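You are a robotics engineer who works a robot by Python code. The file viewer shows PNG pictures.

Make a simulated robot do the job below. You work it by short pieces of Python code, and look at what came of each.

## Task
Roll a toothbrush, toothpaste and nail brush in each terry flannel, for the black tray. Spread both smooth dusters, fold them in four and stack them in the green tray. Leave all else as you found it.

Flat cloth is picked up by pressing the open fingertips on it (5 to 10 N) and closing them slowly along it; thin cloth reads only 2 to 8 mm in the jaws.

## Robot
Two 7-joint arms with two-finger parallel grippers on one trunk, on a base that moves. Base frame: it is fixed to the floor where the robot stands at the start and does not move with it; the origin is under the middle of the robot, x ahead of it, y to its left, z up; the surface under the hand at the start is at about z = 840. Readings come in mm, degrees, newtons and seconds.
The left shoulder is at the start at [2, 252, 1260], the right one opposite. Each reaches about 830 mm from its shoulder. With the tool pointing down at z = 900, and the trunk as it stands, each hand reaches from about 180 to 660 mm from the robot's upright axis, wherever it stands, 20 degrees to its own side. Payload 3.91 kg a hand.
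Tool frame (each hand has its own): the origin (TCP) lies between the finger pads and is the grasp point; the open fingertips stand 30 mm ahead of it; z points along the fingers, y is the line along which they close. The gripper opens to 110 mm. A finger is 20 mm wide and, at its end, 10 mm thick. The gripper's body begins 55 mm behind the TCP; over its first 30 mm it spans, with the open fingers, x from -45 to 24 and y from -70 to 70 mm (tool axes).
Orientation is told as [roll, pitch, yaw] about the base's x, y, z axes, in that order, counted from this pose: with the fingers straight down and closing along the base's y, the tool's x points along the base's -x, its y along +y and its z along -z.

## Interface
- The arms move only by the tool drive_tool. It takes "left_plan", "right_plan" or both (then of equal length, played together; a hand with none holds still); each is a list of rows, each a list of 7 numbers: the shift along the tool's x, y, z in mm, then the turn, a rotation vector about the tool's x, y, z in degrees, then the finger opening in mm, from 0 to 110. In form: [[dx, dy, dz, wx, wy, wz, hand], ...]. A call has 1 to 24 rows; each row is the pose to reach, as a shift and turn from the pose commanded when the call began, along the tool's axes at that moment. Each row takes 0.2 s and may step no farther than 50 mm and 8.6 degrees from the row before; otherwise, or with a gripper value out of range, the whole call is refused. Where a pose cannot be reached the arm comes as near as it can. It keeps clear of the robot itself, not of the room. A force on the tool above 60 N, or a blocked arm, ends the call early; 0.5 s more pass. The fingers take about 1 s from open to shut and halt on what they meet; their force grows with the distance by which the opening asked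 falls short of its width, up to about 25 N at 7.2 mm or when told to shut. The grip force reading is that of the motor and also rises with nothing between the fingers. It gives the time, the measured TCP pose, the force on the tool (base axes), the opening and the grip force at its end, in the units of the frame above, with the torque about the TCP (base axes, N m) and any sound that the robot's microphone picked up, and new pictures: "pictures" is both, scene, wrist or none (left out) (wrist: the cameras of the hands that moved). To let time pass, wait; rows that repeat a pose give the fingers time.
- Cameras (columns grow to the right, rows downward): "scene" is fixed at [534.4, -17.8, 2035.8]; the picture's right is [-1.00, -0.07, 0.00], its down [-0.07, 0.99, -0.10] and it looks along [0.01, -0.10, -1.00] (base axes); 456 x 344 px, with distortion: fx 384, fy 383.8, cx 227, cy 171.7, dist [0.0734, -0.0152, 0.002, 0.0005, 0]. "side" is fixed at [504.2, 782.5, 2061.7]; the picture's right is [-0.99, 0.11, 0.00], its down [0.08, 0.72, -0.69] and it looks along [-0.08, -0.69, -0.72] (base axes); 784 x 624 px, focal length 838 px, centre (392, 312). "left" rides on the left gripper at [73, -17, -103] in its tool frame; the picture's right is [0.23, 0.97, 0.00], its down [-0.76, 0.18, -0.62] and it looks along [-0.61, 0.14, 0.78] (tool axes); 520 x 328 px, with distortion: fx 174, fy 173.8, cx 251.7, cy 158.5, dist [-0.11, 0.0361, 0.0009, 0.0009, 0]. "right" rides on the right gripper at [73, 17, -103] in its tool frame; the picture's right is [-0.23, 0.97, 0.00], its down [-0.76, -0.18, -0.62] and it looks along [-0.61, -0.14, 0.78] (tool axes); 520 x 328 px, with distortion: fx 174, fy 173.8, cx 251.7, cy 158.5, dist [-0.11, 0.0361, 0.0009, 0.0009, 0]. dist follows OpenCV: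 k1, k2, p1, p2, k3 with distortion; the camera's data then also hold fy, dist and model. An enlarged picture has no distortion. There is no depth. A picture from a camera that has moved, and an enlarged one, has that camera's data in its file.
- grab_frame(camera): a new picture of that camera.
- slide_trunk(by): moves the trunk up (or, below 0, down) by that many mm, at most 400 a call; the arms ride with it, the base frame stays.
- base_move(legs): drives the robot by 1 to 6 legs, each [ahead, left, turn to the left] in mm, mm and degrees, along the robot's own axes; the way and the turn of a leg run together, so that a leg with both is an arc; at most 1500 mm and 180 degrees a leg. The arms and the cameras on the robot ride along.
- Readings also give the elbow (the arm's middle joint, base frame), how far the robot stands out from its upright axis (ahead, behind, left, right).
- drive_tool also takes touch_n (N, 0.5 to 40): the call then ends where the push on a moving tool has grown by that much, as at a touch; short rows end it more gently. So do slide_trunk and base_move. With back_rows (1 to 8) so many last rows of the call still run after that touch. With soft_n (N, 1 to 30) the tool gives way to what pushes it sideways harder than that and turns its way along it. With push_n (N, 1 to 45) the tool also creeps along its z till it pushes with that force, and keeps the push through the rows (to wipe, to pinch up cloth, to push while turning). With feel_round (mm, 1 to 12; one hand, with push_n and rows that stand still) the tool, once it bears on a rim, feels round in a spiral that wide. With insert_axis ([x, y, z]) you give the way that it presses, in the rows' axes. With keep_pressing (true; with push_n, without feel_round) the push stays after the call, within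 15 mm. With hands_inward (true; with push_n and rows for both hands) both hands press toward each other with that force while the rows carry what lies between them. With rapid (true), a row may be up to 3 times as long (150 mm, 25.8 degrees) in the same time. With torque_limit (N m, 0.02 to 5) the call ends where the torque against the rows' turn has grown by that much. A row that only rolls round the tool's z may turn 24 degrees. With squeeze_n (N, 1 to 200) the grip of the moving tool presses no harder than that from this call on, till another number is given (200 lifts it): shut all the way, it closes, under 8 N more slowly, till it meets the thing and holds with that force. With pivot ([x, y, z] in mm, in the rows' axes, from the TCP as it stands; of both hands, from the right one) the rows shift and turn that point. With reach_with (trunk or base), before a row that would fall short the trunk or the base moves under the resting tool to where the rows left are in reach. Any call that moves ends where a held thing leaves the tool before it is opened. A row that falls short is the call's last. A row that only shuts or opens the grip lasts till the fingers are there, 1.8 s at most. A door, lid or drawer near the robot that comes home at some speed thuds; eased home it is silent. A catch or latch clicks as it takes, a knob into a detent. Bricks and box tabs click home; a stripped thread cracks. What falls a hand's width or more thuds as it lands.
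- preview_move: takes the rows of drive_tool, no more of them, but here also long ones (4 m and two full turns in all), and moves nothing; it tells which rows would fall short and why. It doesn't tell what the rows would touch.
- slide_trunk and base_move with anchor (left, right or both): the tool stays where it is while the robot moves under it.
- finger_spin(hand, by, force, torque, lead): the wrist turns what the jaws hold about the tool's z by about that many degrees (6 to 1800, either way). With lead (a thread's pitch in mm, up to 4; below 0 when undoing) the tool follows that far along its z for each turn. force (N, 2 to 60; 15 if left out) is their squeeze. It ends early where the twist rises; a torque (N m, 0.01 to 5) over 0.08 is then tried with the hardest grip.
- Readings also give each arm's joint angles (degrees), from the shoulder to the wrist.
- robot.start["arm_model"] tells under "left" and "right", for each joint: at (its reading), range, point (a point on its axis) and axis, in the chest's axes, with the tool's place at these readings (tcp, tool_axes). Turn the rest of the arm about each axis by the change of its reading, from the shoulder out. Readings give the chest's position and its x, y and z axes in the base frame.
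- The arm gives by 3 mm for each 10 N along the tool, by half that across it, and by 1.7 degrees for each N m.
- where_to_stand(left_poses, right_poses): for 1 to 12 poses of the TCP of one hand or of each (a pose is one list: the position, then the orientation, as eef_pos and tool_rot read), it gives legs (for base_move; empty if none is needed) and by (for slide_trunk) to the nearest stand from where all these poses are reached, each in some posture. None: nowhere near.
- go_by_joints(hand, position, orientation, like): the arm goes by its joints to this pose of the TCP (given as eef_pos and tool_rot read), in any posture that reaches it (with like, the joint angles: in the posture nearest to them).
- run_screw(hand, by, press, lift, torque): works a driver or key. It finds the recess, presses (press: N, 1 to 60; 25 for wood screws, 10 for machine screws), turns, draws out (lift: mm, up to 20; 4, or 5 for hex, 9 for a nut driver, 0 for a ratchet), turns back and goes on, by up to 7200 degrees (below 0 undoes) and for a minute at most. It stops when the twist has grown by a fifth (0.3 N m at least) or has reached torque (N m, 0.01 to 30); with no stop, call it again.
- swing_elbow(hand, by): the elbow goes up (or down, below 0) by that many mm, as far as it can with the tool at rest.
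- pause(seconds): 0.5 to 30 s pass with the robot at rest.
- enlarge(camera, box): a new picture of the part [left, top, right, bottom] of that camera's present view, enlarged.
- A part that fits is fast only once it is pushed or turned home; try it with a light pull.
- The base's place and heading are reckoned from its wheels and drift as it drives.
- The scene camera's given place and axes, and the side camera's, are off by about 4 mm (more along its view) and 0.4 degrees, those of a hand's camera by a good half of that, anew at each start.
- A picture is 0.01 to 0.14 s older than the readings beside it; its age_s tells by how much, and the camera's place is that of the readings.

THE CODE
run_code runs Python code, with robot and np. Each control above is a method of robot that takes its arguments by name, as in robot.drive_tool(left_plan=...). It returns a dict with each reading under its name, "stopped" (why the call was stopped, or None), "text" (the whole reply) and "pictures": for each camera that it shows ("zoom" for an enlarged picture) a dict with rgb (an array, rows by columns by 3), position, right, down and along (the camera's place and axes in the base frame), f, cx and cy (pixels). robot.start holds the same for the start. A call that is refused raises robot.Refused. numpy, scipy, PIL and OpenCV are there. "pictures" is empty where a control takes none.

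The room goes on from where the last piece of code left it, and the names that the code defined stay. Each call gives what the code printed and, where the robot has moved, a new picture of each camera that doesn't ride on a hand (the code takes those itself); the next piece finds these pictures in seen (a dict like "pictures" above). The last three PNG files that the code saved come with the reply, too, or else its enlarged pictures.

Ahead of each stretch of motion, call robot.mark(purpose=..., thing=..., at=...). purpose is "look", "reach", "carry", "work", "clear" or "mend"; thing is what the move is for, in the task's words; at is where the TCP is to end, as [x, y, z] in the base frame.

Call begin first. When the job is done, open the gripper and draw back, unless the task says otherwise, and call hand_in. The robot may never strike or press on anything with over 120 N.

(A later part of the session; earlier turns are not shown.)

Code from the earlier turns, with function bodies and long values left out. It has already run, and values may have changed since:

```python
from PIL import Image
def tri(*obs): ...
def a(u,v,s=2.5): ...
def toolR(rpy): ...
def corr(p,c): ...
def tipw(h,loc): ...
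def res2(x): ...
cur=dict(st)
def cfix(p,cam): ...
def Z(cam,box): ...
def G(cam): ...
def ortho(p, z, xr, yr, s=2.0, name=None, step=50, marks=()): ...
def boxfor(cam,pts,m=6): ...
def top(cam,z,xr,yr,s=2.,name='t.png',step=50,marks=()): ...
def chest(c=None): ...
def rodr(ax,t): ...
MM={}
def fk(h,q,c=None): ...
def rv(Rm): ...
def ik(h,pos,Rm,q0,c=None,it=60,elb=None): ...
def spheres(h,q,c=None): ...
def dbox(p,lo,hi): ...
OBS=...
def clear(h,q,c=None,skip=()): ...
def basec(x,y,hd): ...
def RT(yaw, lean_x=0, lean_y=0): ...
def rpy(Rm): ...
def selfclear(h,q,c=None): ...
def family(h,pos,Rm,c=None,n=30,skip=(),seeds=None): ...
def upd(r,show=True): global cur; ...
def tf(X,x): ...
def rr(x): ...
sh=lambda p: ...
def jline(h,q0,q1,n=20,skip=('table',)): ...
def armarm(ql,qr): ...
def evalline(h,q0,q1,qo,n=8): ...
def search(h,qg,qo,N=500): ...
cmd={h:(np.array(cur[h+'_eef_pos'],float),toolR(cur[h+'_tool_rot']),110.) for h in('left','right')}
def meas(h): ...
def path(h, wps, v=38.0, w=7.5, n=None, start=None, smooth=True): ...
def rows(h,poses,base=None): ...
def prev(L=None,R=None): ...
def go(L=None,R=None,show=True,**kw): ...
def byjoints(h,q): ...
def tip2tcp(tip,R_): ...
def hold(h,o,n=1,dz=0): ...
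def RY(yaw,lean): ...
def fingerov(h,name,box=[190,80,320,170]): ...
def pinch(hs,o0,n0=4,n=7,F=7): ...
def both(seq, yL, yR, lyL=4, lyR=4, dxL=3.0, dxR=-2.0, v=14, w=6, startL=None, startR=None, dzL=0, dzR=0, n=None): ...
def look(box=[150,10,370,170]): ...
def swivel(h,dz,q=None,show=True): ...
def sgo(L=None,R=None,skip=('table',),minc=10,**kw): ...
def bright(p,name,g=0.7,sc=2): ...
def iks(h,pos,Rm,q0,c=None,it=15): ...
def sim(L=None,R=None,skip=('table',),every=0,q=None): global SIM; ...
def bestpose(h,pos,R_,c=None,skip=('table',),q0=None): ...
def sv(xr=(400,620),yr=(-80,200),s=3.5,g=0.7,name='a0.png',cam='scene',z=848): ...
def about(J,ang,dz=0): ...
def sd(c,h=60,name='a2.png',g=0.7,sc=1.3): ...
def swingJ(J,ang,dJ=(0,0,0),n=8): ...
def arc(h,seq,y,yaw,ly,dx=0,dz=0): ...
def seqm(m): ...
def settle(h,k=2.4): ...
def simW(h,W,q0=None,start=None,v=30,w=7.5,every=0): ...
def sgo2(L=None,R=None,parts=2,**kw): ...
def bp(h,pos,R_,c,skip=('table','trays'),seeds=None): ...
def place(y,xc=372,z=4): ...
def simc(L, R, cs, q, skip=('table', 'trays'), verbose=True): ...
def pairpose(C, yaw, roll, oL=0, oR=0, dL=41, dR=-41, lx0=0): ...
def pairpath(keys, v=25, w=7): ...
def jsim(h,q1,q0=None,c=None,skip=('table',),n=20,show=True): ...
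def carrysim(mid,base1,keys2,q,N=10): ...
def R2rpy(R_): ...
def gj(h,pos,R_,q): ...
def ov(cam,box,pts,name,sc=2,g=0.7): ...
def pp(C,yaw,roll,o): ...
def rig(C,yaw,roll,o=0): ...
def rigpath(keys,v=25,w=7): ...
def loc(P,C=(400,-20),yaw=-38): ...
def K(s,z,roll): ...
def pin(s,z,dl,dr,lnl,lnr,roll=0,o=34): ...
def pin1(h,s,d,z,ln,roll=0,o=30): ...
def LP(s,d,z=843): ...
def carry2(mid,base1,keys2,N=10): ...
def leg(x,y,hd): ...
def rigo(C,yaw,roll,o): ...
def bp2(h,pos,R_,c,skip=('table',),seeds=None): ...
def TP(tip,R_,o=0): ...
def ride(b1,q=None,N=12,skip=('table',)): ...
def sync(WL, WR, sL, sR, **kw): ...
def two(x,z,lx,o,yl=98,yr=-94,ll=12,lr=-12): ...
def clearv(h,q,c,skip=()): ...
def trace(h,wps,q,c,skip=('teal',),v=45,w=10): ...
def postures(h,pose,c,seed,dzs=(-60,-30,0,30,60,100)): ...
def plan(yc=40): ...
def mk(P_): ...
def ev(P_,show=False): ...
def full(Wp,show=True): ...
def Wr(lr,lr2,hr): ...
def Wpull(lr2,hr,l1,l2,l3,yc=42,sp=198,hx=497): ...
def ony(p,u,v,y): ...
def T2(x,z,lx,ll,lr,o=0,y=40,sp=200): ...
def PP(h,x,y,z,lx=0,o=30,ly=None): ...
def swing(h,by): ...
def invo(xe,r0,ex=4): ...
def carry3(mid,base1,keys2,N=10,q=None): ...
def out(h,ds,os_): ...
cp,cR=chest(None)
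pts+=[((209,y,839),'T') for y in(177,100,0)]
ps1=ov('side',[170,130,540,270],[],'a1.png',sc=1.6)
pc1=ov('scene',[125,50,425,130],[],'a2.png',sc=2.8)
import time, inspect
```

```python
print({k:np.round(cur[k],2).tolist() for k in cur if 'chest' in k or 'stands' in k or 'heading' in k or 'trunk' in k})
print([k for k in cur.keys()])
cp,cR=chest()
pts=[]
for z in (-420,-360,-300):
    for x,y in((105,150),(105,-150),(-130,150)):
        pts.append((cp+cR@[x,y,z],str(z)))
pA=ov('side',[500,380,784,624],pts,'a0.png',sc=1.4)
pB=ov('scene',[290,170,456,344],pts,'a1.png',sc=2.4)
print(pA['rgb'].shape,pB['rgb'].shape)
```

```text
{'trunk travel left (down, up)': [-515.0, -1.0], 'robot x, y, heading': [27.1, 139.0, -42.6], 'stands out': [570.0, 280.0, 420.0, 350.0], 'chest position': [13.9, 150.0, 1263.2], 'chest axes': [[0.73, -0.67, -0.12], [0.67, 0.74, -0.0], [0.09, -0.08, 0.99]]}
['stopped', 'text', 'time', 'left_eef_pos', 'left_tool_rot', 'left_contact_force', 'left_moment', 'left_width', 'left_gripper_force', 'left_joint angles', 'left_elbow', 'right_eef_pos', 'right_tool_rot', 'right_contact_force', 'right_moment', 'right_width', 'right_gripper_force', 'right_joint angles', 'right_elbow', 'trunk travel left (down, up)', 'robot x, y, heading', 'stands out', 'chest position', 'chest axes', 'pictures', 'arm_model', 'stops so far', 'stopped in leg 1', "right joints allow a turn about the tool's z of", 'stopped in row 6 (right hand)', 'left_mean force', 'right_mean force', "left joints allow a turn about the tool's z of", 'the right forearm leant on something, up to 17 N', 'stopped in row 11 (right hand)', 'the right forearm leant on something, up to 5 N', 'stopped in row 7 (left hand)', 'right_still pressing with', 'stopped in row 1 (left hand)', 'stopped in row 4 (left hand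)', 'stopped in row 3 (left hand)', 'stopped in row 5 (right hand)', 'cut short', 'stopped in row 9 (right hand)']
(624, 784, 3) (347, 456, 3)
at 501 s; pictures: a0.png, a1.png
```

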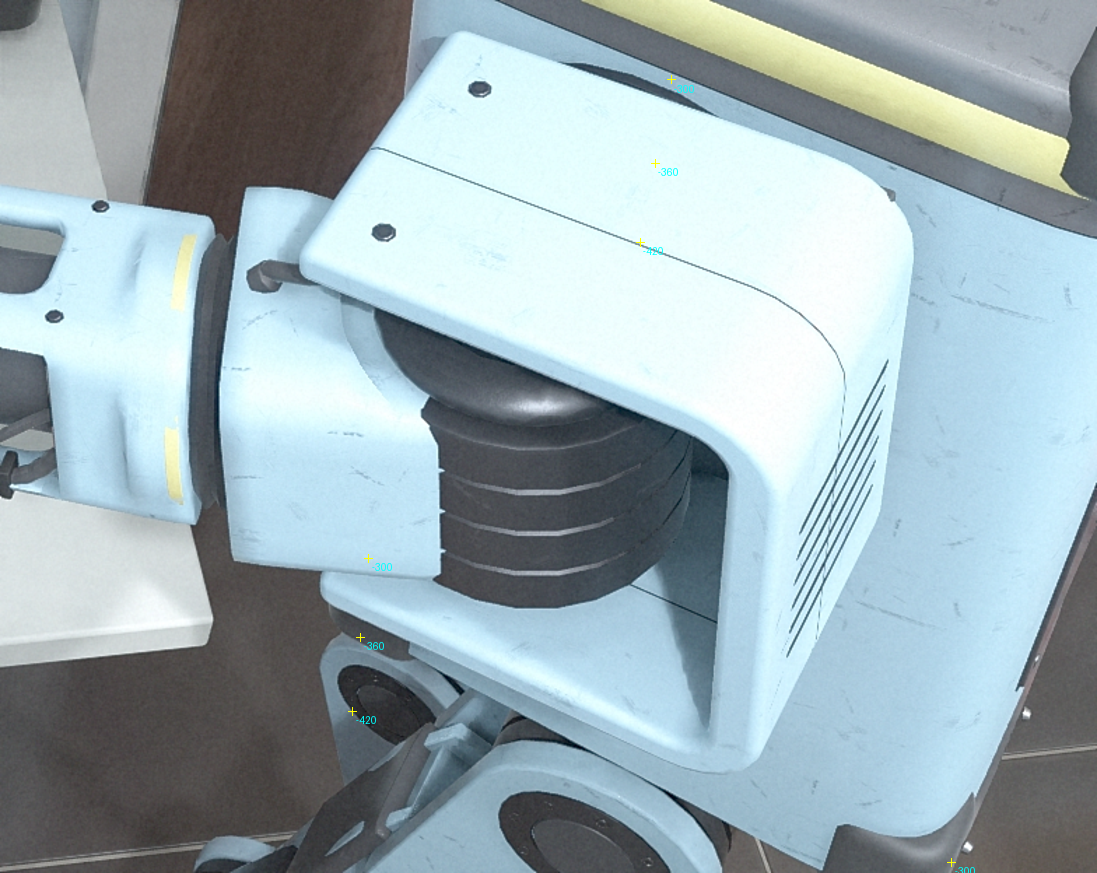

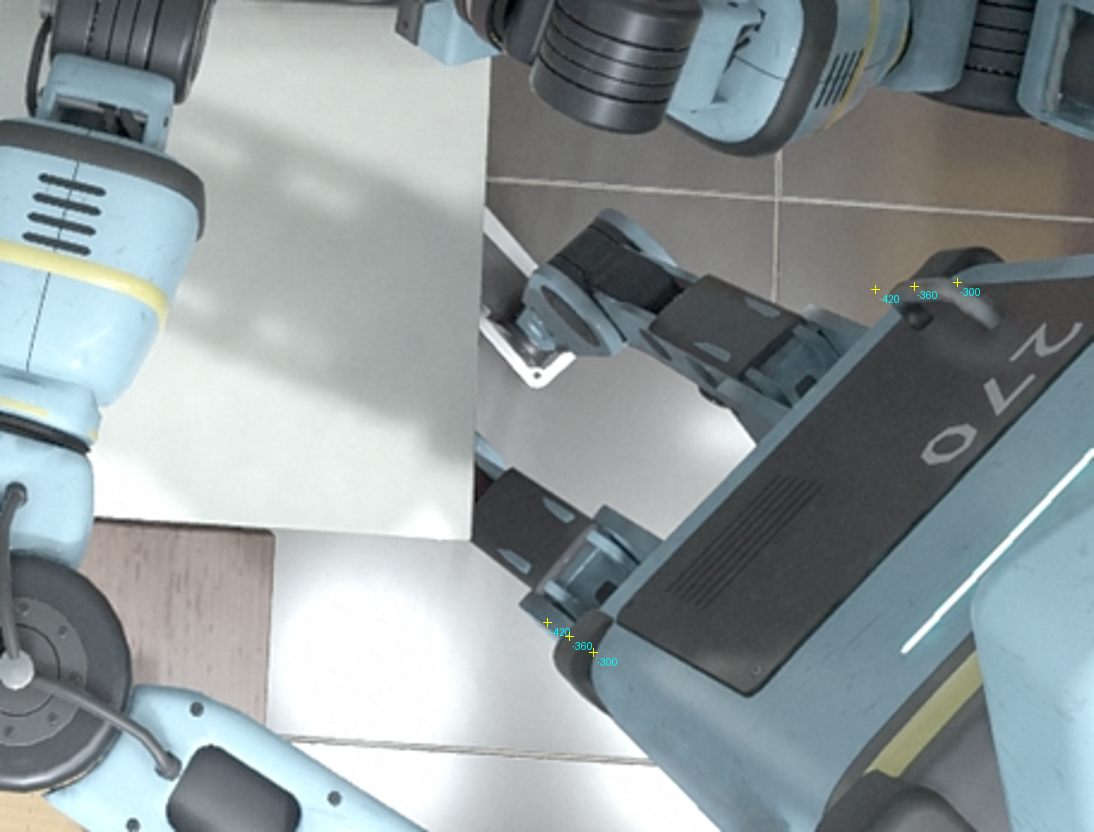

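```python
def H(h,tip,psi,lam,sig=0,o=0):
    return TP(tip,rodr([0,0,1],np.radians(psi))@RT(-90 if h=='left' else 90,lam,sig),o)
def pair(C,half,psi,lam,sl=0,sr=0,o=0,dl=0,dr=0,dz=(0,0)):
    u=np.array([-np.sin(np.radians(psi)),np.cos(np.radians(psi)),0]); C=np.array(C,float)
    return H('left',C+half*u+[0,0,dz[0]],psi+dl,lam,sl,o),H('right',C-half*u+[0,0,dz[1]],psi+dr,lam,sr,o)
SEED={'left':[[85,23,-98,81,91,-42,-87],[40,20,-20,90,20,-50,-20],[50,10,0,70,0,40,0],[50,20,-40,100,-60,40,40],[50,20,-40,100,90,50,-40]],
      'right':[[26,8,-44,115,-12,-93,-10],[40,-10,20,90,-20,-50,20],[50,-10,0,70,0,40,0],[50,-20,40,100,60,40,-40],[60,-20,70,90,-90,-40,80]]}
def best(h,pose,c,skip,seeds=None,ret=False):
    out=[]
    for s in (seeds or SEED[h]):
        for q in postures(h,pose,c,s,dzs=(-120,-60,0,60,120)):
            rg=MM[h][4]; jm=min((q-rg[:,0]).min(),(rg[:,1]-q).min()); cl=clearv(h,q,c,skip); sc=selfclear(h,q,c)
            out.append((min(cl[0],sc+15,jm*3),cl,sc,round(jm),q.round().astype(int).tolist()))
    out.sort(key=lambda t:-t[0])
    return out if ret else (out[0] if out else (-99,))
print({h:MM[h][4].round().tolist() for h in MM})
t0=time.time()
c=basec(50,50,-35)
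K={'greyA':(H('left',[417,-281,1188],-65,-117),H('right',[242,-281,1175],-55,-117),('grey',)),
   'yelA':(H('left',[690,-277,1177],-55,-117),H('right',[520,-277,1177],-55,-117),('grey','yellow')),
   'sprTD':pair([580,-10,1075],95,-10,-45)+(('grey',),),
   'sprEnd':pair([360,0,852],95,-10,-22,8,-8)+(('grey','table','trays'),),
   'f2':pair([460,-10,843],45,-85,0,5,-18)+(('grey','table','trays'),),
   'trTD':pair([634,-315,965],44,-90,-25,-15,-33)+(('grey',),),
   'trEnd':pair([634,-225,852],44,-90,-25,-15,-33)+(('grey','trays','table'),)}
for k,(l,r,sk) in K.items():
    print(k,best('left',l,c,sk),'\n     ',best('right',r,c,sk))
print(time.time()-t0)
```

```text
{'left': [[-66.0, 170.0], [-23.0, 147.0], [-147.0, 147.0], [2.0, 144.0], [-164.0, 164.0], [-115.0, 115.0], [-172.0, 172.0]], 'right': [[-66.0, 170.0], [-23.0, 147.0], [-147.0, 147.0], [2.0, 144.0], [-164.0, 164.0], [-115.0, 115.0], [-172.0, 172.0]]}
greyA (84, (84, 'yellow', 'hand'), 109, 35, [39, 12, -57, 109, -68, -34, -2]) 
      (-17, (-17, 'rwall', 'up'), 17, 7, [23, 26, -67, 137, -90, -87, -27])
yelA (32, (32, 'brail', 'hand'), 83, 18, [45, -5, -8, 68, -39, 14, -46]) 
      (np.float64(45.27825492175104), (55, 'frame', 'up'), 63, 15, [46, -8, -55, 78, -86, -73, -10])
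sprTD (np.float64(20.252914486538316), (91, 'brail', 'hand'), 164, 7, [44, 57, -36, 137, 29, -106, -17]) 
      (np.float64(35.103099175822166), (37, 'frame', 'up'), 97, 12, [64, -11, -59, 85, 16, -87, -47])
sprEnd (-99,) 
      (np.float64(65.72308058664103), (68, 'rwall', 'up'), 57, 22, [24, 6, -55, 111, 13, -93, -57])
f2 (np.float64(109.09594152498293), (112, 'brail', 'fore'), 231, 36, [67, 44, -83, 98, -109, 79, 95]) 
      (1, (142, 'frame', 'up'), -14, 7, [27, -16, -55, 87, 3, -93, 17])
trTD (-99,) 
      (-45, (-45, 'yellow', 'wrist'), 75, 7, [54, -16, -25, 60, -11, -73, -11])
trEnd (12, (12, 'bwall', 'hand'), 144, 32, [63, 9, -50, 43, 44, -56, -117]) 
      (np.float64(35.49374884145258), (40, 'frame', 'up'), 96, 12, [67, -11, -85, 45, 22, -58, 32])
12.393711805343628
at 501 s; pictures: none, as the robot has not moved
```

```python
K={'yelA':(H('left',[690,-277,1177],-55,-117),H('right',[520,-277,1177],-55,-117),('grey','yellow')),
   'sprTD':pair([680,-15,1075],95,-8,-55)+(('grey',),),
   'sprEnd':pair([450,0,852],95,-8,-22,8,-8)+(('grey','table','trays'),),
   'f1':pair([590,-15,843],105,-8,0,5,-5)+(('grey','table','trays'),),
   'f2':pair([550,-15,843],45,-88,0,5,-18)+(('grey','table','trays'),),
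   'trTD':pair([634,-330,975],44,-90,-50,-15,-33)+(('grey',),),
   'trEnd':pair([634,-225,852],44,-90,-25,-15,-33)+(('grey','trays','table'),)}
SD={'left':[[50,15,-40,80,20,-50,-40],[50,10,0,70,0,40,0]],'right':[[45,-5,-50,80,0,-80,-10]]}
for b in [(45,70,-35),(45,40,-35),(45,10,-28),(60,50,-25),(60,20,-20),(40,70,-45),(40,40,-45)]:
    c=basec(*b); s=''
    for k,(l,r,sk) in K.items():
        bl=best('left',l,c,sk,SD['left']); br=best('right',r,c,sk,SD['right'])
        s+=' %s %d/%d'%(k,bl[0],br[0])
    print(b,s)
```

```text
(45, 70, -35)  yelA 32/53 sprTD 26/16 sprEnd 37/61 f1 79/-99 f2 45/20 trTD 12/14 trEnd 12/36
(45, 40, -35)  yelA 32/39 sprTD 26/6 sprEnd 30/53 f1 79/-99 f2 45/9 trTD 12/14 trEnd 12/28
(45, 10, -28)  yelA 32/1 sprTD 26/20 sprEnd 38/26 f1 79/-99 f2 45/18 trTD 12/14 trEnd 12/28
(60, 50, -25)  yelA 26/1 sprTD 26/44 sprEnd 47/31 f1 79/-99 f2 45/21 trTD -99/14 trEnd -99/51
(60, 20, -20)  yelA 27/-29 sprTD 26/42 sprEnd 50/6 f1 79/25 f2 45/18 trTD -99/13 trEnd -99/49
(40, 70, -45)  yelA 32/34 sprTD 26/-99 sprEnd 19/50 f1 79/-99 f2 45/-99 trTD 12/-99 trEnd 12/-99
(40, 40, -45)  yelA 32/26 sprTD 26/-99 sprEnd 13/42 f1 79/-99 f2 45/-99 trTD 12/-99 trEnd 12/-99
at 501 s; pictures: none, as the robot has not moved
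```

```python
def dirv(psi): return np.array([np.cos(np.radians(psi)),np.sin(np.radians(psi)),0])
def Kset(cx,cy,psi):
    C=np.array([cx,cy,0.]); d=dirv(psi); sk=('grey','table','trays')
    return {'sprTD':pair(C+d*115+[0,0,1075],95,psi,-55)+(('grey',),),
   'sprEnd':pair(C-d*128+[0,0,852],95,psi,-22,-8,-8)+(sk,),
   'f1':pair(C+[0,0,843],100,psi,0,0,-12)+(sk,),
   'f1TD':pair([cx+50,cy-30,960],100,3,-40,0,-12)+(sk,),
   'f1End':pair([cx-70,cy-35,852],100,3,-22,0,-12)+(sk,),
   'f2':pair([cx,cy-30,843],44,-87,0,0,-20)+(sk,),
   'trTD':pair([630,-328,965],43,-90,-50,-15,-33)+(('grey',),),
   'trEnd':pair([630,-225,852],43,-90,-28,-15,-33)+(sk,)}
for b in [(48,68,-33),(55,60,-30),(60,45,-28),(55,30,-28)]:
  for cx in(505,530):
    c=basec(*b); s=''
    for k,(l,r,sk) in Kset(cx,5,-17).items():
        if cx>505 and k[:2]=='tr': continue
        bl=best('left',l,c,sk,SD['left']); br=best('right',r,c,sk,SD['right'])
        s+=' %s %d/%d'%(k,bl[0],br[0])
    print(b,cx,s)
```

```text
(48, 68, -33) 505  sprTD 47/42 sprEnd 20/63 f1 110/37 f1TD 20/29 f1End 24/32 f2 103/27 trTD 17/22 trEnd 17/39
(48, 68, -33) 530  sprTD 44/38 sprEnd 28/67 f1 97/40 f1TD 35/17 f1End 39/41 f2 78/43
(55, 60, -30) 505  sprTD 49/41 sprEnd 21/58 f1 111/48 f1TD -99/28 f1End 25/17 f2 103/26 trTD 17/22 trEnd 17/50
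(55, 60, -30) 530  sprTD 44/42 sprEnd 29/58 f1 96/37 f1TD 37/17 f1End 40/25 f2 78/26
(60, 45, -28) 505  sprTD 47/43 sprEnd 19/55 f1 113/42 f1TD 26/13 f1End 28/1 f2 101/18 trTD 17/22 trEnd 17/41
(60, 45, -28) 530  sprTD 44/35 sprEnd 27/56 f1 97/42 f1TD 41/17 f1End 43/10 f2 78/24
(55, 30, -28) 505  sprTD 46/36 sprEnd 16/51 f1 116/38 f1TD 33/7 f1End 35/-5 f2 99/13 trTD 17/22 trEnd 17/34
(55, 30, -28) 530  sprTD 44/31 sprEnd 25/48 f1 98/35 f1TD 47/17 f1End 50/4 f2 78/17
at 501 s; pictures: none, as the robot has not moved
```

```python
pts=[([216.7,-269.1,1144.3],'n'),([441.5,-272.7,1162.5],'f'),([242,-269,1146],''),([417,-269,1160],'')]
pS=ov('side',[345,140,520,240],pts,'a0.png',sc=1.5,g=0.8)
pC=ov('scene',[265,70,415,130],pts,'a1.png',sc=2.6,g=0.8)
c=None
for h,x,z in(('left',417,1160),('right',242,1146)):
    q=cur[h+'_joint angles']
    for dl in((10,20,30) if h=='left' else (20,30,40)):
        ps=-90+dl; d=dirv(ps)
        W=[cmd[h],H(h,np.array([x,-269,z-40])-d*75,ps,-100,0,44),H(h,np.array([x,-269,z])-d*40,ps,-117,0,44),H(h,np.array([x,-269,z+10])+d*11,ps,-117,0,44),H(h,np.array([x,-269,z+29])+d*11,ps,-117,0,0)]
        print(h,dl)
        for o_ in trace(h,W,q,c,skip=('grey',)): print('   ',o_)
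```

```text
left 10
    ((44, 'box', 'up'), 142, np.float64(0.2), 28, [35, 28, -50, 116, -28, -23, -26], [410, 313, 1002])
    ((25, 'box', 'up'), 63, np.float64(0.2), 28, [25, 5, -30, 102, -50, 3, -24], [302, 243, 953])
    ((71, 'table', 'up'), 49, np.float64(0.0), 21, [31, -2, -29, 92, -51, 6, -25], [300, 193, 970])
    ((69, 'yellow', 'hand'), 57, np.float64(0.0), 22, [34, 0, -32, 94, -50, 1, -23], [320, 194, 978])
left 20
    ((63, 'box', 'up'), 127, np.float64(0.3), 26, [43, 27, -65, 118, -43, -45, -12], [428, 286, 1021])
    ((52, 'box', 'up'), 128, np.float64(0.2), 33, [40, 17, -56, 104, -77, -33, 12], [390, 250, 997])
    ((69, 'box', 'up'), 119, np.float64(0.0), 35, [45, 12, -56, 93, -79, -31, 17], [390, 206, 1014])
    ((77, 'yellow', 'hand'), 120, np.float64(0.2), 35, [47, 12, -55, 95, -73, -30, 11], [394, 202, 1018])
left 30
    ((93, 'brail', 'up'), 123, np.float64(0.2), 27, [53, 23, -78, 116, -46, -67, -7], [441, 239, 1046])
    ((106, 'box', 'up'), 140, np.float64(0.0), 34, [55, 18, -77, 103, -67, -61, 9], [433, 213, 1050])
    ((89, 'yellow', 'hand'), 146, np.float64(0.0), 37, [59, 14, -76, 92, -66, -57, 14], [430, 181, 1066])
    ((84, 'yellow', 'hand'), 147, np.float64(0.1), 37, [60, 14, -75, 94, -63, -56, 11], [434, 179, 1072])
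right 20
    ((99, 'trays', 'hand'), 17, np.float64(0.1), 12, [27, 14, -71, 125, -82, -103, -30], [-85, -170, 954])
    ((79, 'rwall', 'up'), 38, np.float64(0.0), 15, [34, 20, -71, 120, -88, -97, -24], [-86, -219, 978])
    ((56, 'rwall', 'up'), 77, np.float64(0.0), 20, [37, 23, -66, 118, -81, -94, -20], [-85, -242, 994])
    ((53, 'rwall', 'up'), 95, np.float64(0.1), 22, [38, 23, -65, 120, -79, -93, -23], [-80, -245, 997])
right 30
    ((75, 'rwall', 'up'), 14, np.float64(0.0), 10, [31, 24, -78, 134, -75, -102, -25], [-114, -223, 977])
    ((38, 'rwall', 'up'), 37, np.float64(0.0), 14, [38, 29, -77, 127, -82, -96, -17], [-111, -260, 1003])
    ((19, 'rwall', 'up'), 80, np.float64(0.0), 19, [42, 31, -73, 123, -75, -92, -13], [-106, -279, 1020])
    ((16, 'rwall', 'up'), 99, np.float64(0.2), 19, [43, 31, -72, 125, -73, -92, -16], [-101, -282, 1025])
right 40
    ((60, 'rwall', 'up'), 10, np.float64(0.0), 4, [26, 34, -73, 140, -71, -89, -20], [-173, -238, 987])
    ((34, 'rwall', 'up'), 37, np.float64(0.0), 8, [32, 36, -72, 132, -81, -83, -10], [-160, -264, 1006])
    ((18, 'rwall', 'up'), 82, np.float64(0.0), 15, [37, 36, -68, 126, -74, -79, -7], [-143, -280, 1019])
    ((14, 'rwall', 'up'), 99, np.float64(0.2), 15, [38, 35, -67, 129, -71, -79, -10], [-138, -284, 1023])
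at 501 s; pictures: a0.png, a1.png
```

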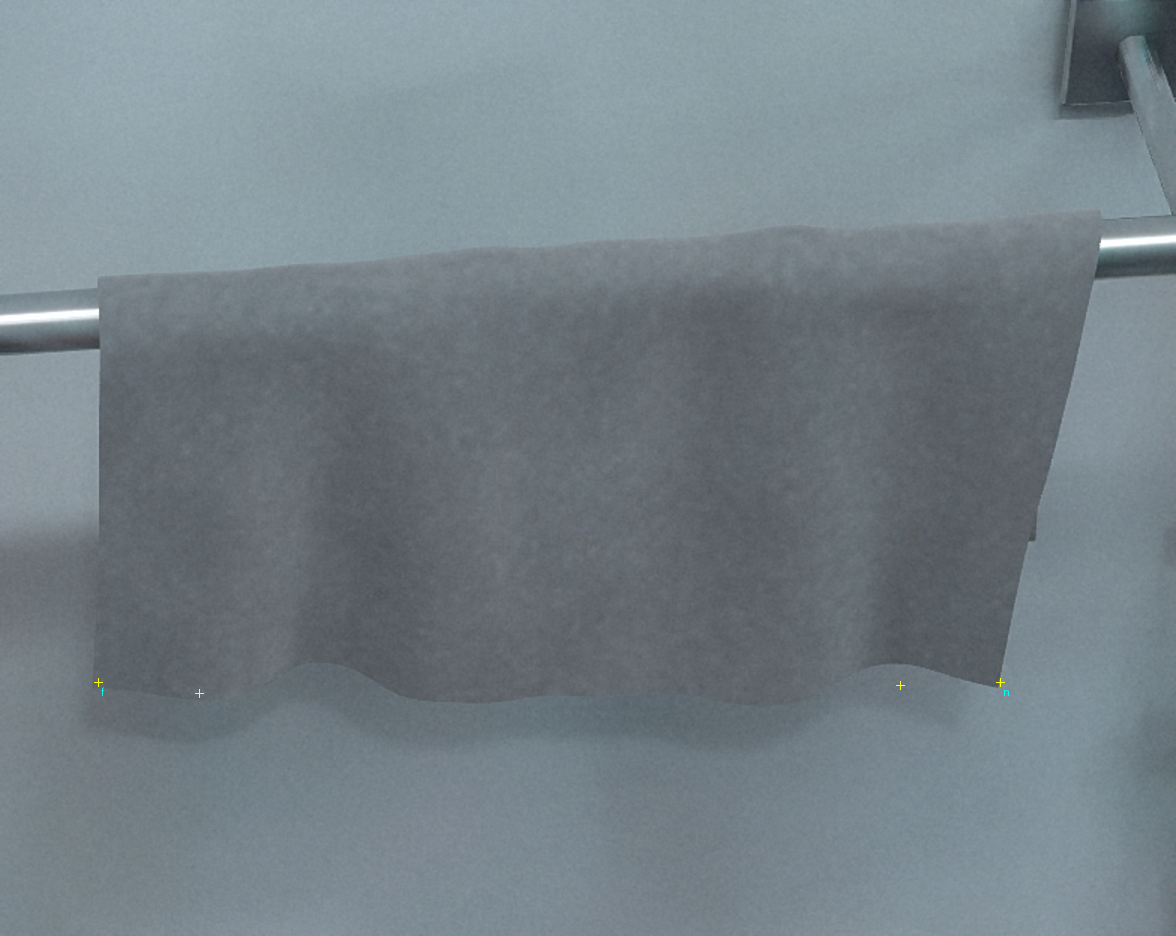

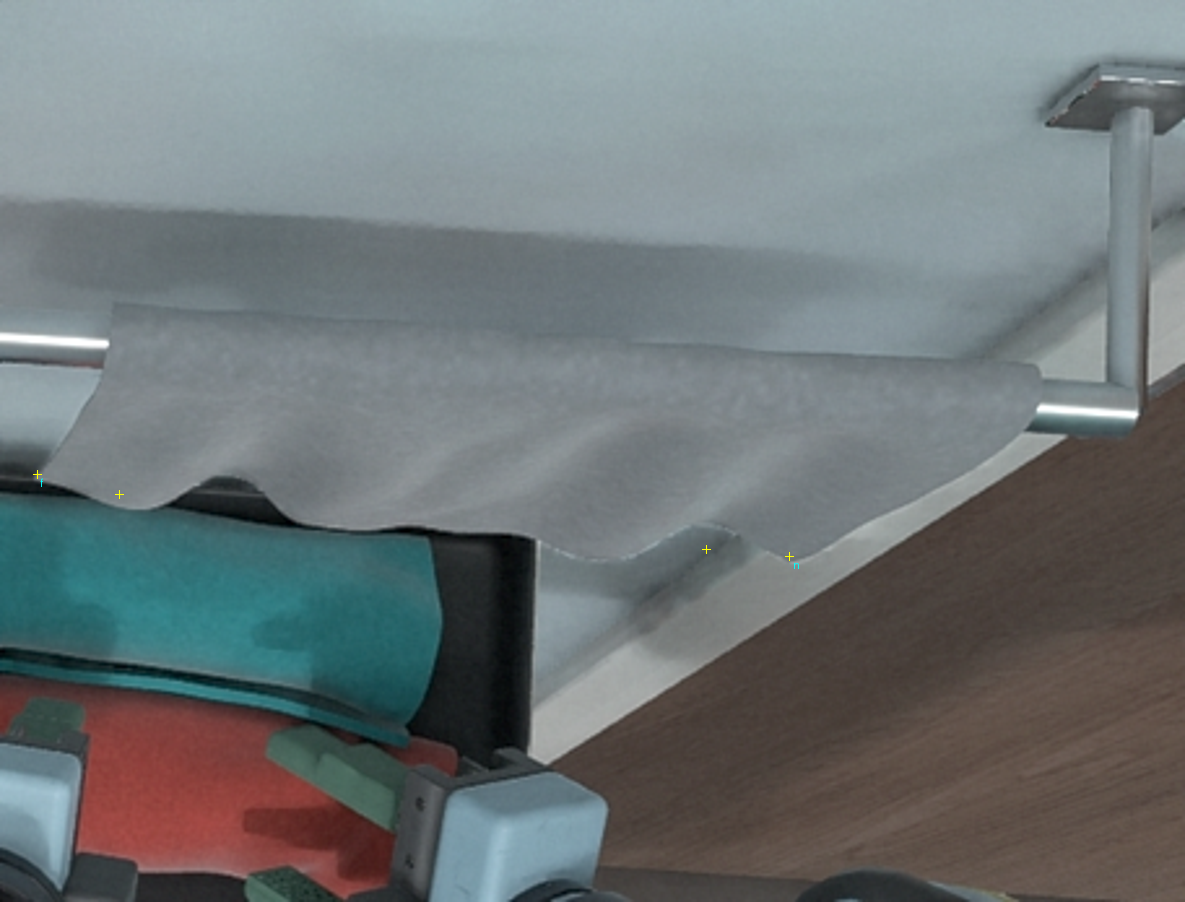

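```python
def ony(p,u,v,y):
    d=np.array(p['along'])+np.array(p['right'])*(u-p['cx'])/p['f']+np.array(p['down'])*(v-p['cy'])/p['f']; o=np.array(p['position']); return (o+d*(y-o[1])/d[1]).round(1)
for y in(-285,-290,-296): print(ony(pS,*a(1035,541,1.5),y))
for s,c_ in (((1001,688),(797,562)),((95,688),(41,482)),((895,663),(708,524)),((320,662),(225,477)),((200,698),(135,510)),((770,704),(600,560)),((1100,212),(1040,366)),((99,277),(114,304))):
    print(tri((pS,*a(*s,1.5)),(pC,*a(*c_,2.6))))
for h in('left','right'):
    bright(Z(h,[0,0,520,328]),'a0.png' if h=='left' else 'a1.png',0.8,1.6)
```

```text
[ 207.5 -285.  1175.8]
[ 206.1 -290.  1171.6]
[ 204.4 -296.  1166.6]
(array([ 215.7, -267.1, 1144.7]), [1.1, 1.1])
(array([ 441.3, -269.9, 1163.3]), [1.0, 1.0])
(array([ 242. , -276. , 1147.2]), [0.0, 0.0])
(array([ 386.7, -276. , 1161.1]), [0.2, 0.2])
(array([ 415. , -263.4, 1163.5]), [2.2, 2.2])
(array([ 275. , -262.3, 1149.1]), [1.1, 1.1])
(array([ 200.3, -286.6, 1272.8]), [0.4, 0.4])
(array([ 436.4, -285.4, 1274.1]), [0.5, 0.5])
at 501 s; pictures: a0.png, a1.png
```

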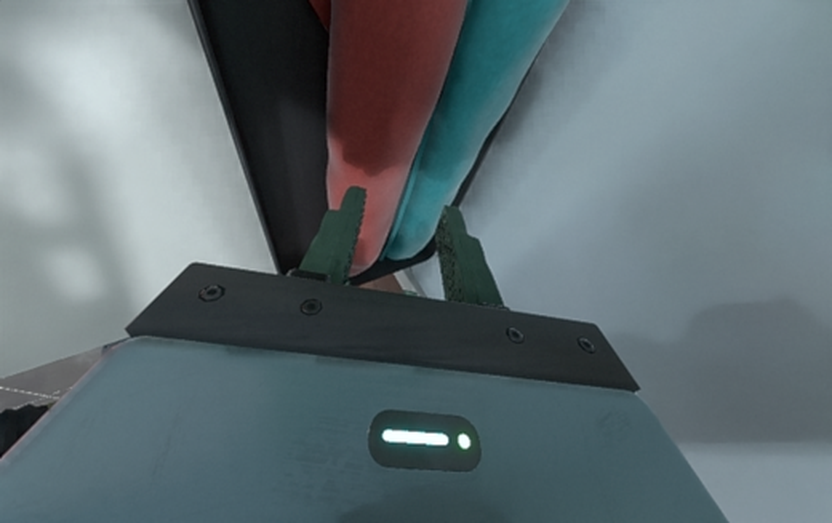

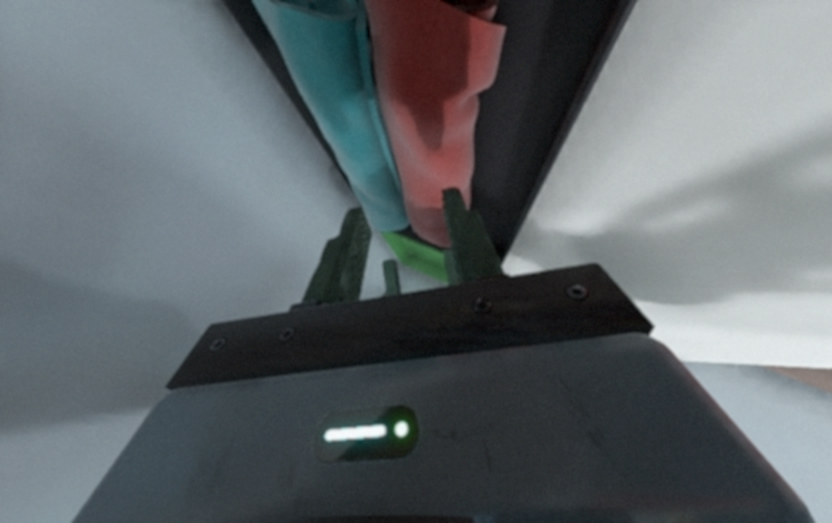

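```python
gL=np.array([416,-263+6,1162.]); gR=np.array([239,-276-2,1147.]); pL,pR=-68,-72
WL=[H('left',gL-dirv(pL)*70+[0,0,-70],pL,-90,0,44),H('left',gL-dirv(pL)*42+[0,0,-8],pL,-117,0,44)]
WR=[H('right',gR-dirv(pR)*80+[0,0,-65],pR,-90,0,44),H('right',gR-dirv(pR)*50+[0,0,-8],pR,-117,0,44)]
L,R=sync(WL,WR,cmd['left'],cmd['right'],v=40,w=8)
print(len(L))
robot.mark(purpose='reach',thing='grey duster',at=[float(v) for v in WL[-1][0]])
r=sgo(L,R,skip=('grey',),squeeze_n=18)
for h in('left','right'):
    bright(Z(h,[130,10,390,200]),'a0.png' if h=='left' else 'a1.png',0.8,2)
sd([330,-265,1170],150,'a2.png')
```

```text
13
sim left {'c': (78, 'box', 'up', 12), 's': 129, 'e': 0.2} [ 48.  23. -69. 106. -73. -46.  14.] [ 428.  254. 1028.]
sim right {'c': (96, 'trays', 'hand', 0), 's': 7, 'e': 0} [ 29.  18. -68. 119. -91. -95. -24.] [ -94. -199.  966.]
sim arm-arm 25
preview: every row is in reach
t=504.8 stop=None
 l p=[391.0, -194.5, 1142.5] rpy=[117.0, 0.1, -158.1] w=43.0 gf=0.0 F=[0.1, -0.4, -0.1] q=[46, 22, -67, 106, -73, -44, 13] el=[422, 255, 1022] clr=[(72, 'box', 'up'), (100, 'grey', 'hand')]
 r p=[215.5, -206.4, 1127.1] rpy=[-116.6, -0.2, 17.8] w=44.5 gf=0.1 F=[0.0, 0.7, 0.1] q=[23, 15, -61, 119, -94, -88, -24] el=[-104, -169, 951] clr=[(104, 'grey', 'hand'), (129, 'rwall', 'up')] ["left joints allow a turn about the tool's z of: [230.0, -180.0]", "right joints allow a turn about the tool's z of: [190.0, -150.0]", 'stops so far: 2']
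at 505 s; pictures: scene, side, a0.png, a1.png, a2.png
```

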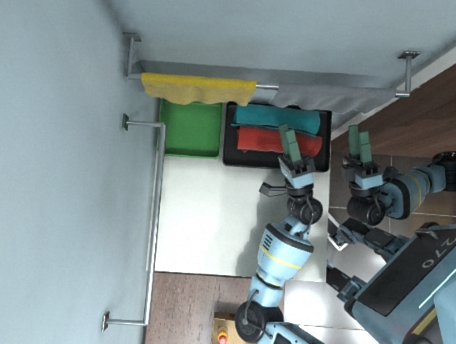

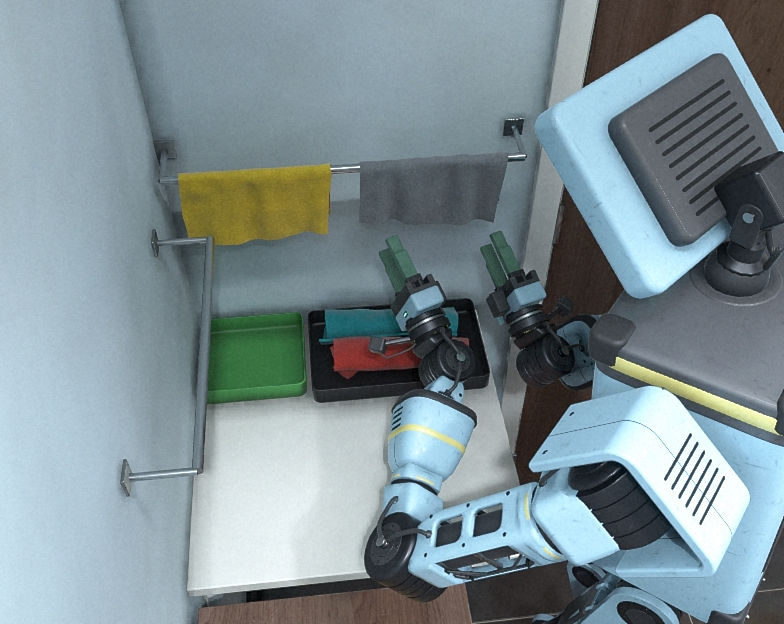

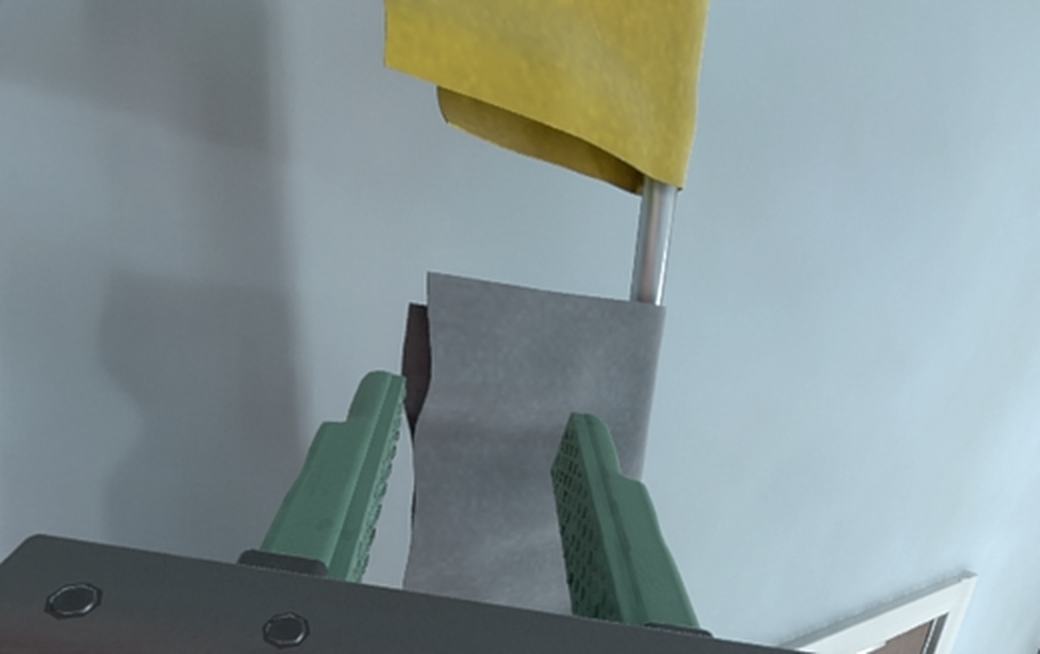

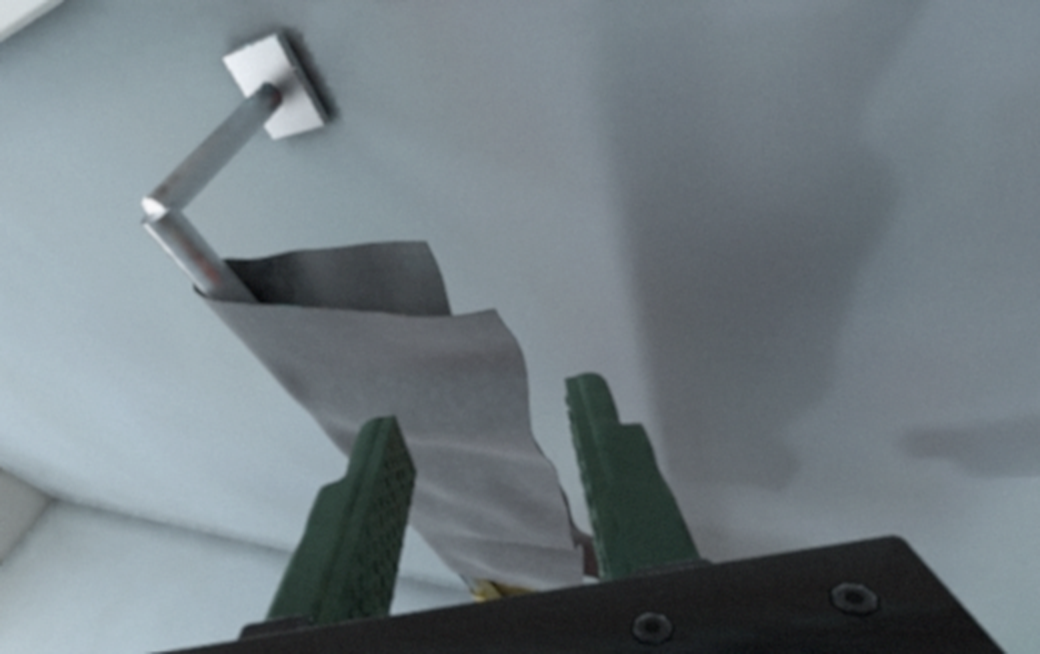

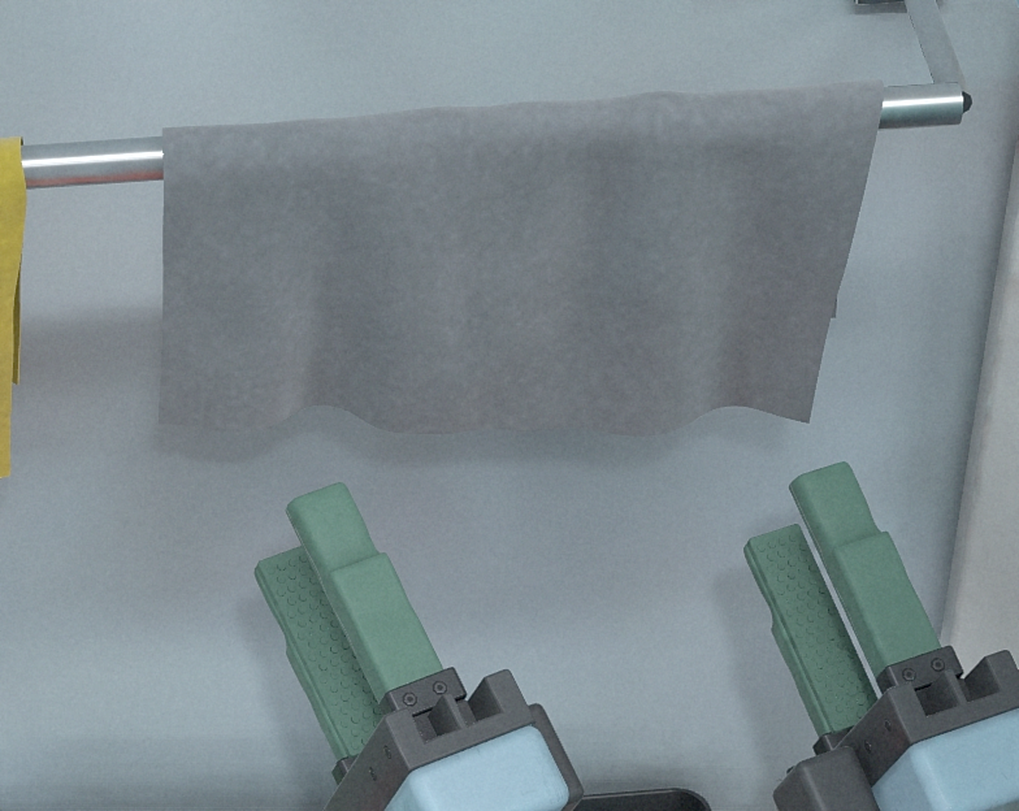

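```python
pl=Z('left',[130,10,390,200]); pr=Z('right',[130,10,390,200])
for y in(-262,-268): print('L front',ony(pl,*a(428,272,2),y))
for y in(-280,-286,-292): print('L back',ony(pl,*a(410,304,2),y))
for y in(-266,-272): print('R front',ony(pr,*a(496,310,2),y))
for y in(-286,-292): print('R back',ony(pr,*a(428,241,2),y))
for y in(-262,-268): print('Y front',ony(pl,*a(386,66,2),y))
for y in(-280,-286,-292): print('Y back',ony(pl,*a(444,123,2),y))
def ftips(h):
    p,R_=meas(h); o=cur[h+'_width']/2
    return [p+R_@[sx*10,sy*(o+t),30] for sy in(-1,1) for sx in(-1,1) for t in(0,)]
pts=[(P,'') for h in('left','right') for P in ftips(h)]
pS=ov('side',[350,190,530,300],pts,'a0.png',sc=1.5,g=0.8)
pC=ov('scene',[260,85,390,160],pts,'a1.png',sc=2.6,g=0.8)
```

```text
L front [ 442.3 -262.  1158.7]
L front [ 442.8 -268.  1161.3]
L back [ 433.1 -280.  1159.8]
L back [ 433.3 -286.  1162.2]
L back [ 433.5 -292.  1164.6]
R front [ 212.4 -266.  1149. ]
R front [ 217.1 -272.  1153.2]
R back [ 200.5 -286.  1176.7]
R back [ 204.  -292.  1181.5]
Y front [ 493.  -262.  1146.2]
Y front [ 495.2 -268.  1148.4]
Y back [ 488.7 -280.  1172.1]
Y back [ 490.7 -286.  1174.8]
Y back [ 492.6 -292.  1177.6]
at 505 s; pictures: a0.png, a1.png
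```

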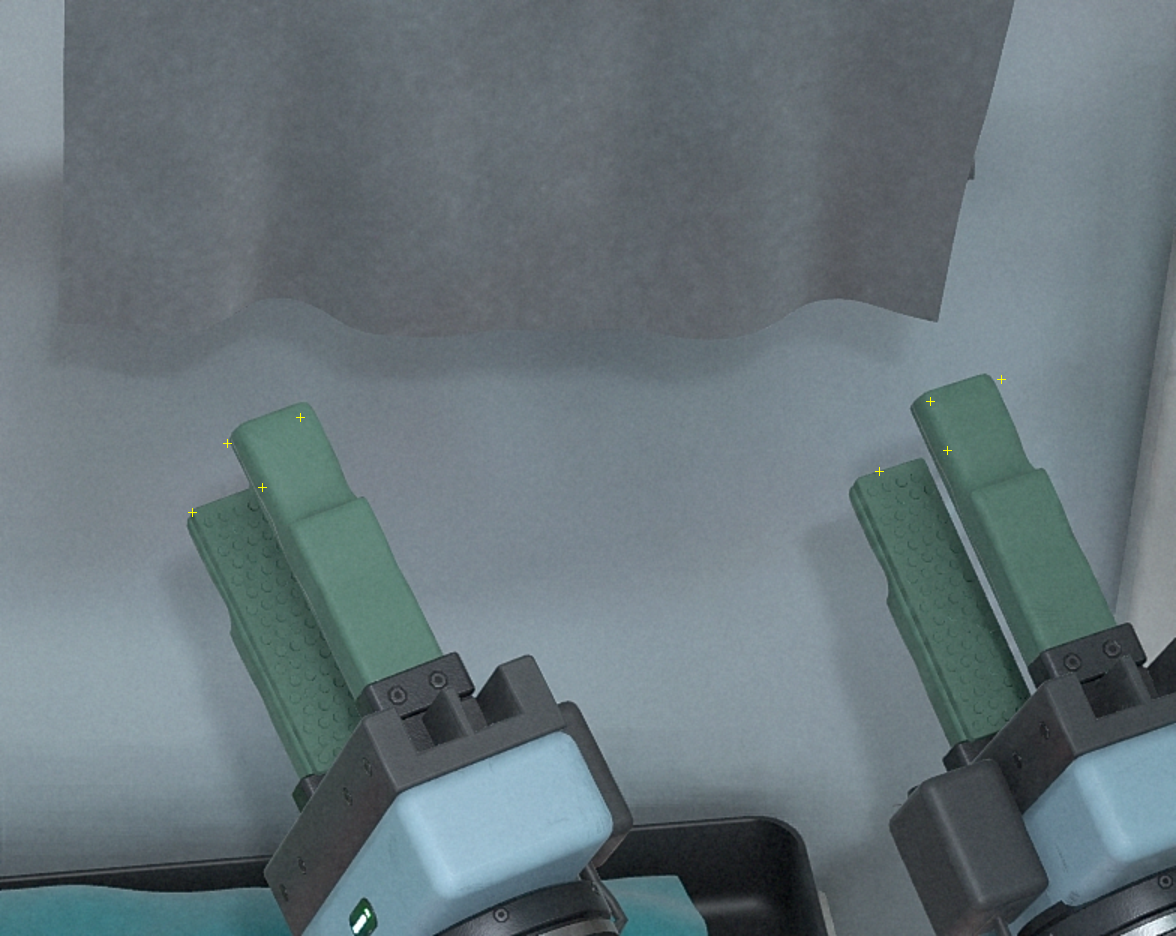

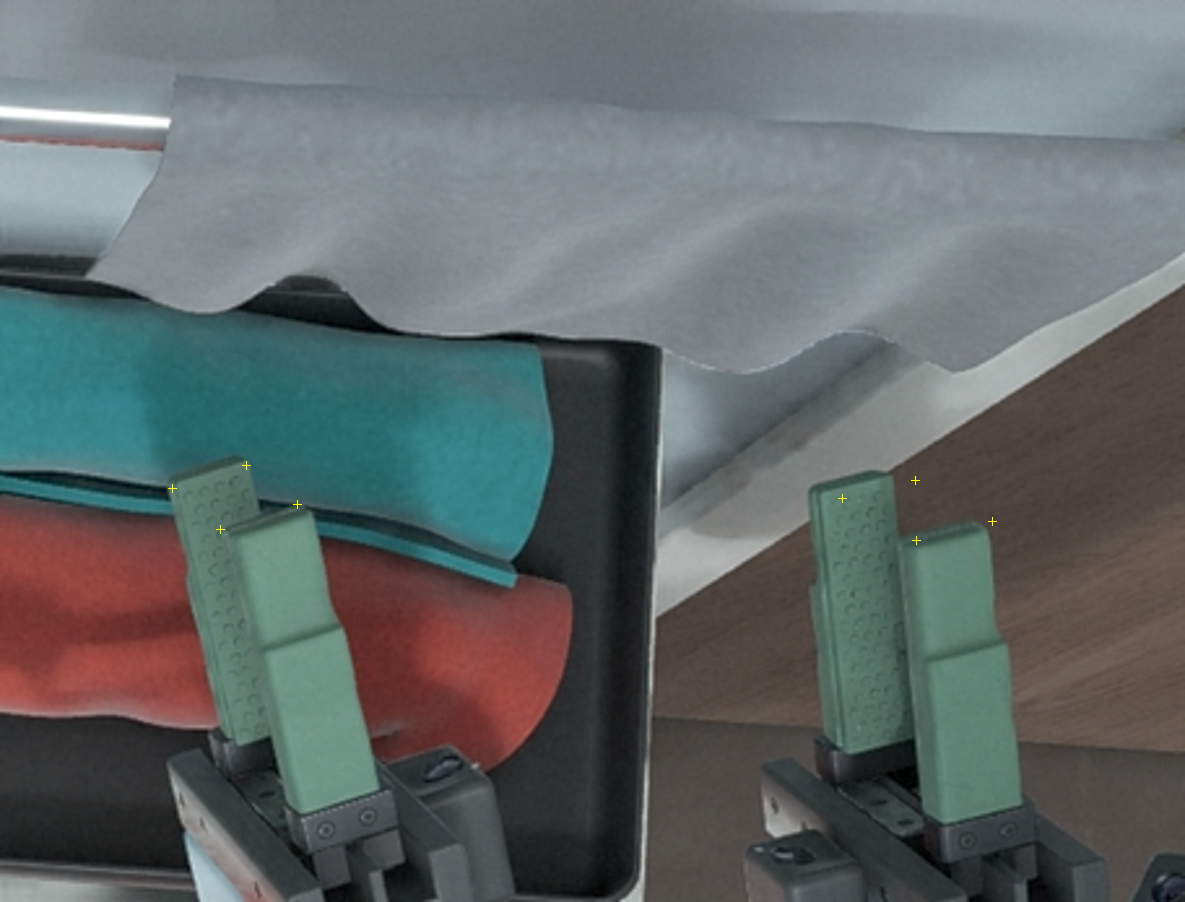

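```python
def HY(h,g,psi,y,z,o):
    d=dirv(psi); t=(y-g[1])/d[1]; P=g+d*t; return H(h,[P[0],y,z],psi,-117,0,o)
gL=np.array([415,-263,1161.]); gR=np.array([235,-275,1150.])
WL=[HY('left',gL,pL,-269.7,1172.5,44),HY('left',gL,pL,-270.5,1186,40)]
WR=[HY('right',gR,pR,-281,1161,44),HY('right',gR,pR,-282,1174,40)]
L,R=sync(WL[:1],WR[:1],cmd['left'],cmd['right'],v=20,w=8); l,r_=sync(WL[1:],WR[1:],WL[0],WR[0],v=8,w=8); L+=l; R+=r_
robot.mark(purpose='reach',thing='grey duster',at=[float(v) for v in WL[-1][0]])
r=sgo(L,R,skip=('grey',))
for h in('left','right'):
    bright(Z(h,[170,50,350,170]),'a0.png' if h=='left' else 'a1.png',0.8,2)
sd([330,-265,1170],150,'a2.png')
```

```text
sim left {'c': (81, 'box', 'up', 0), 's': 141, 'e': 0.1} [ 52.  16. -65.  97. -69. -41.  13.] [ 422.  207. 1042.]
sim right {'c': (98, 'rwall', 'up', 4), 's': 55, 'e': 0.1} [ 29.  18. -55. 120. -86. -84. -25.] [ -93. -200.  967.]
sim arm-arm 30
preview: every row is in reach
t=506.3 stop=None
 l p=[408.4, -247.4, 1174.5] rpy=[117.1, 0.0, -158.0] w=40.0 gf=0.1 F=[-0.3, -0.5, -0.1] q=[53, 16, -65, 97, -69, -42, 13] el=[424, 205, 1045] clr=[(38, 'grey', 'hand'), (84, 'yellow', 'hand')]
 r p=[229.7, -257.9, 1161.8] rpy=[-116.7, -0.2, 17.8] w=39.8 gf=0.0 F=[-0.2, 0.8, -0.1] q=[29, 18, -55, 120, -85, -84, -26] el=[-91, -201, 968] clr=[(42, 'grey', 'hand'), (96, 'rwall', 'up')] ["left joints allow a turn about the tool's z of: [230.0, -190.0]", "right joints allow a turn about the tool's z of: [190.0, -150.0]", 'stops so far: 2']
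at 506 s; pictures: scene, side, a0.png, a1.png, a2.png
```

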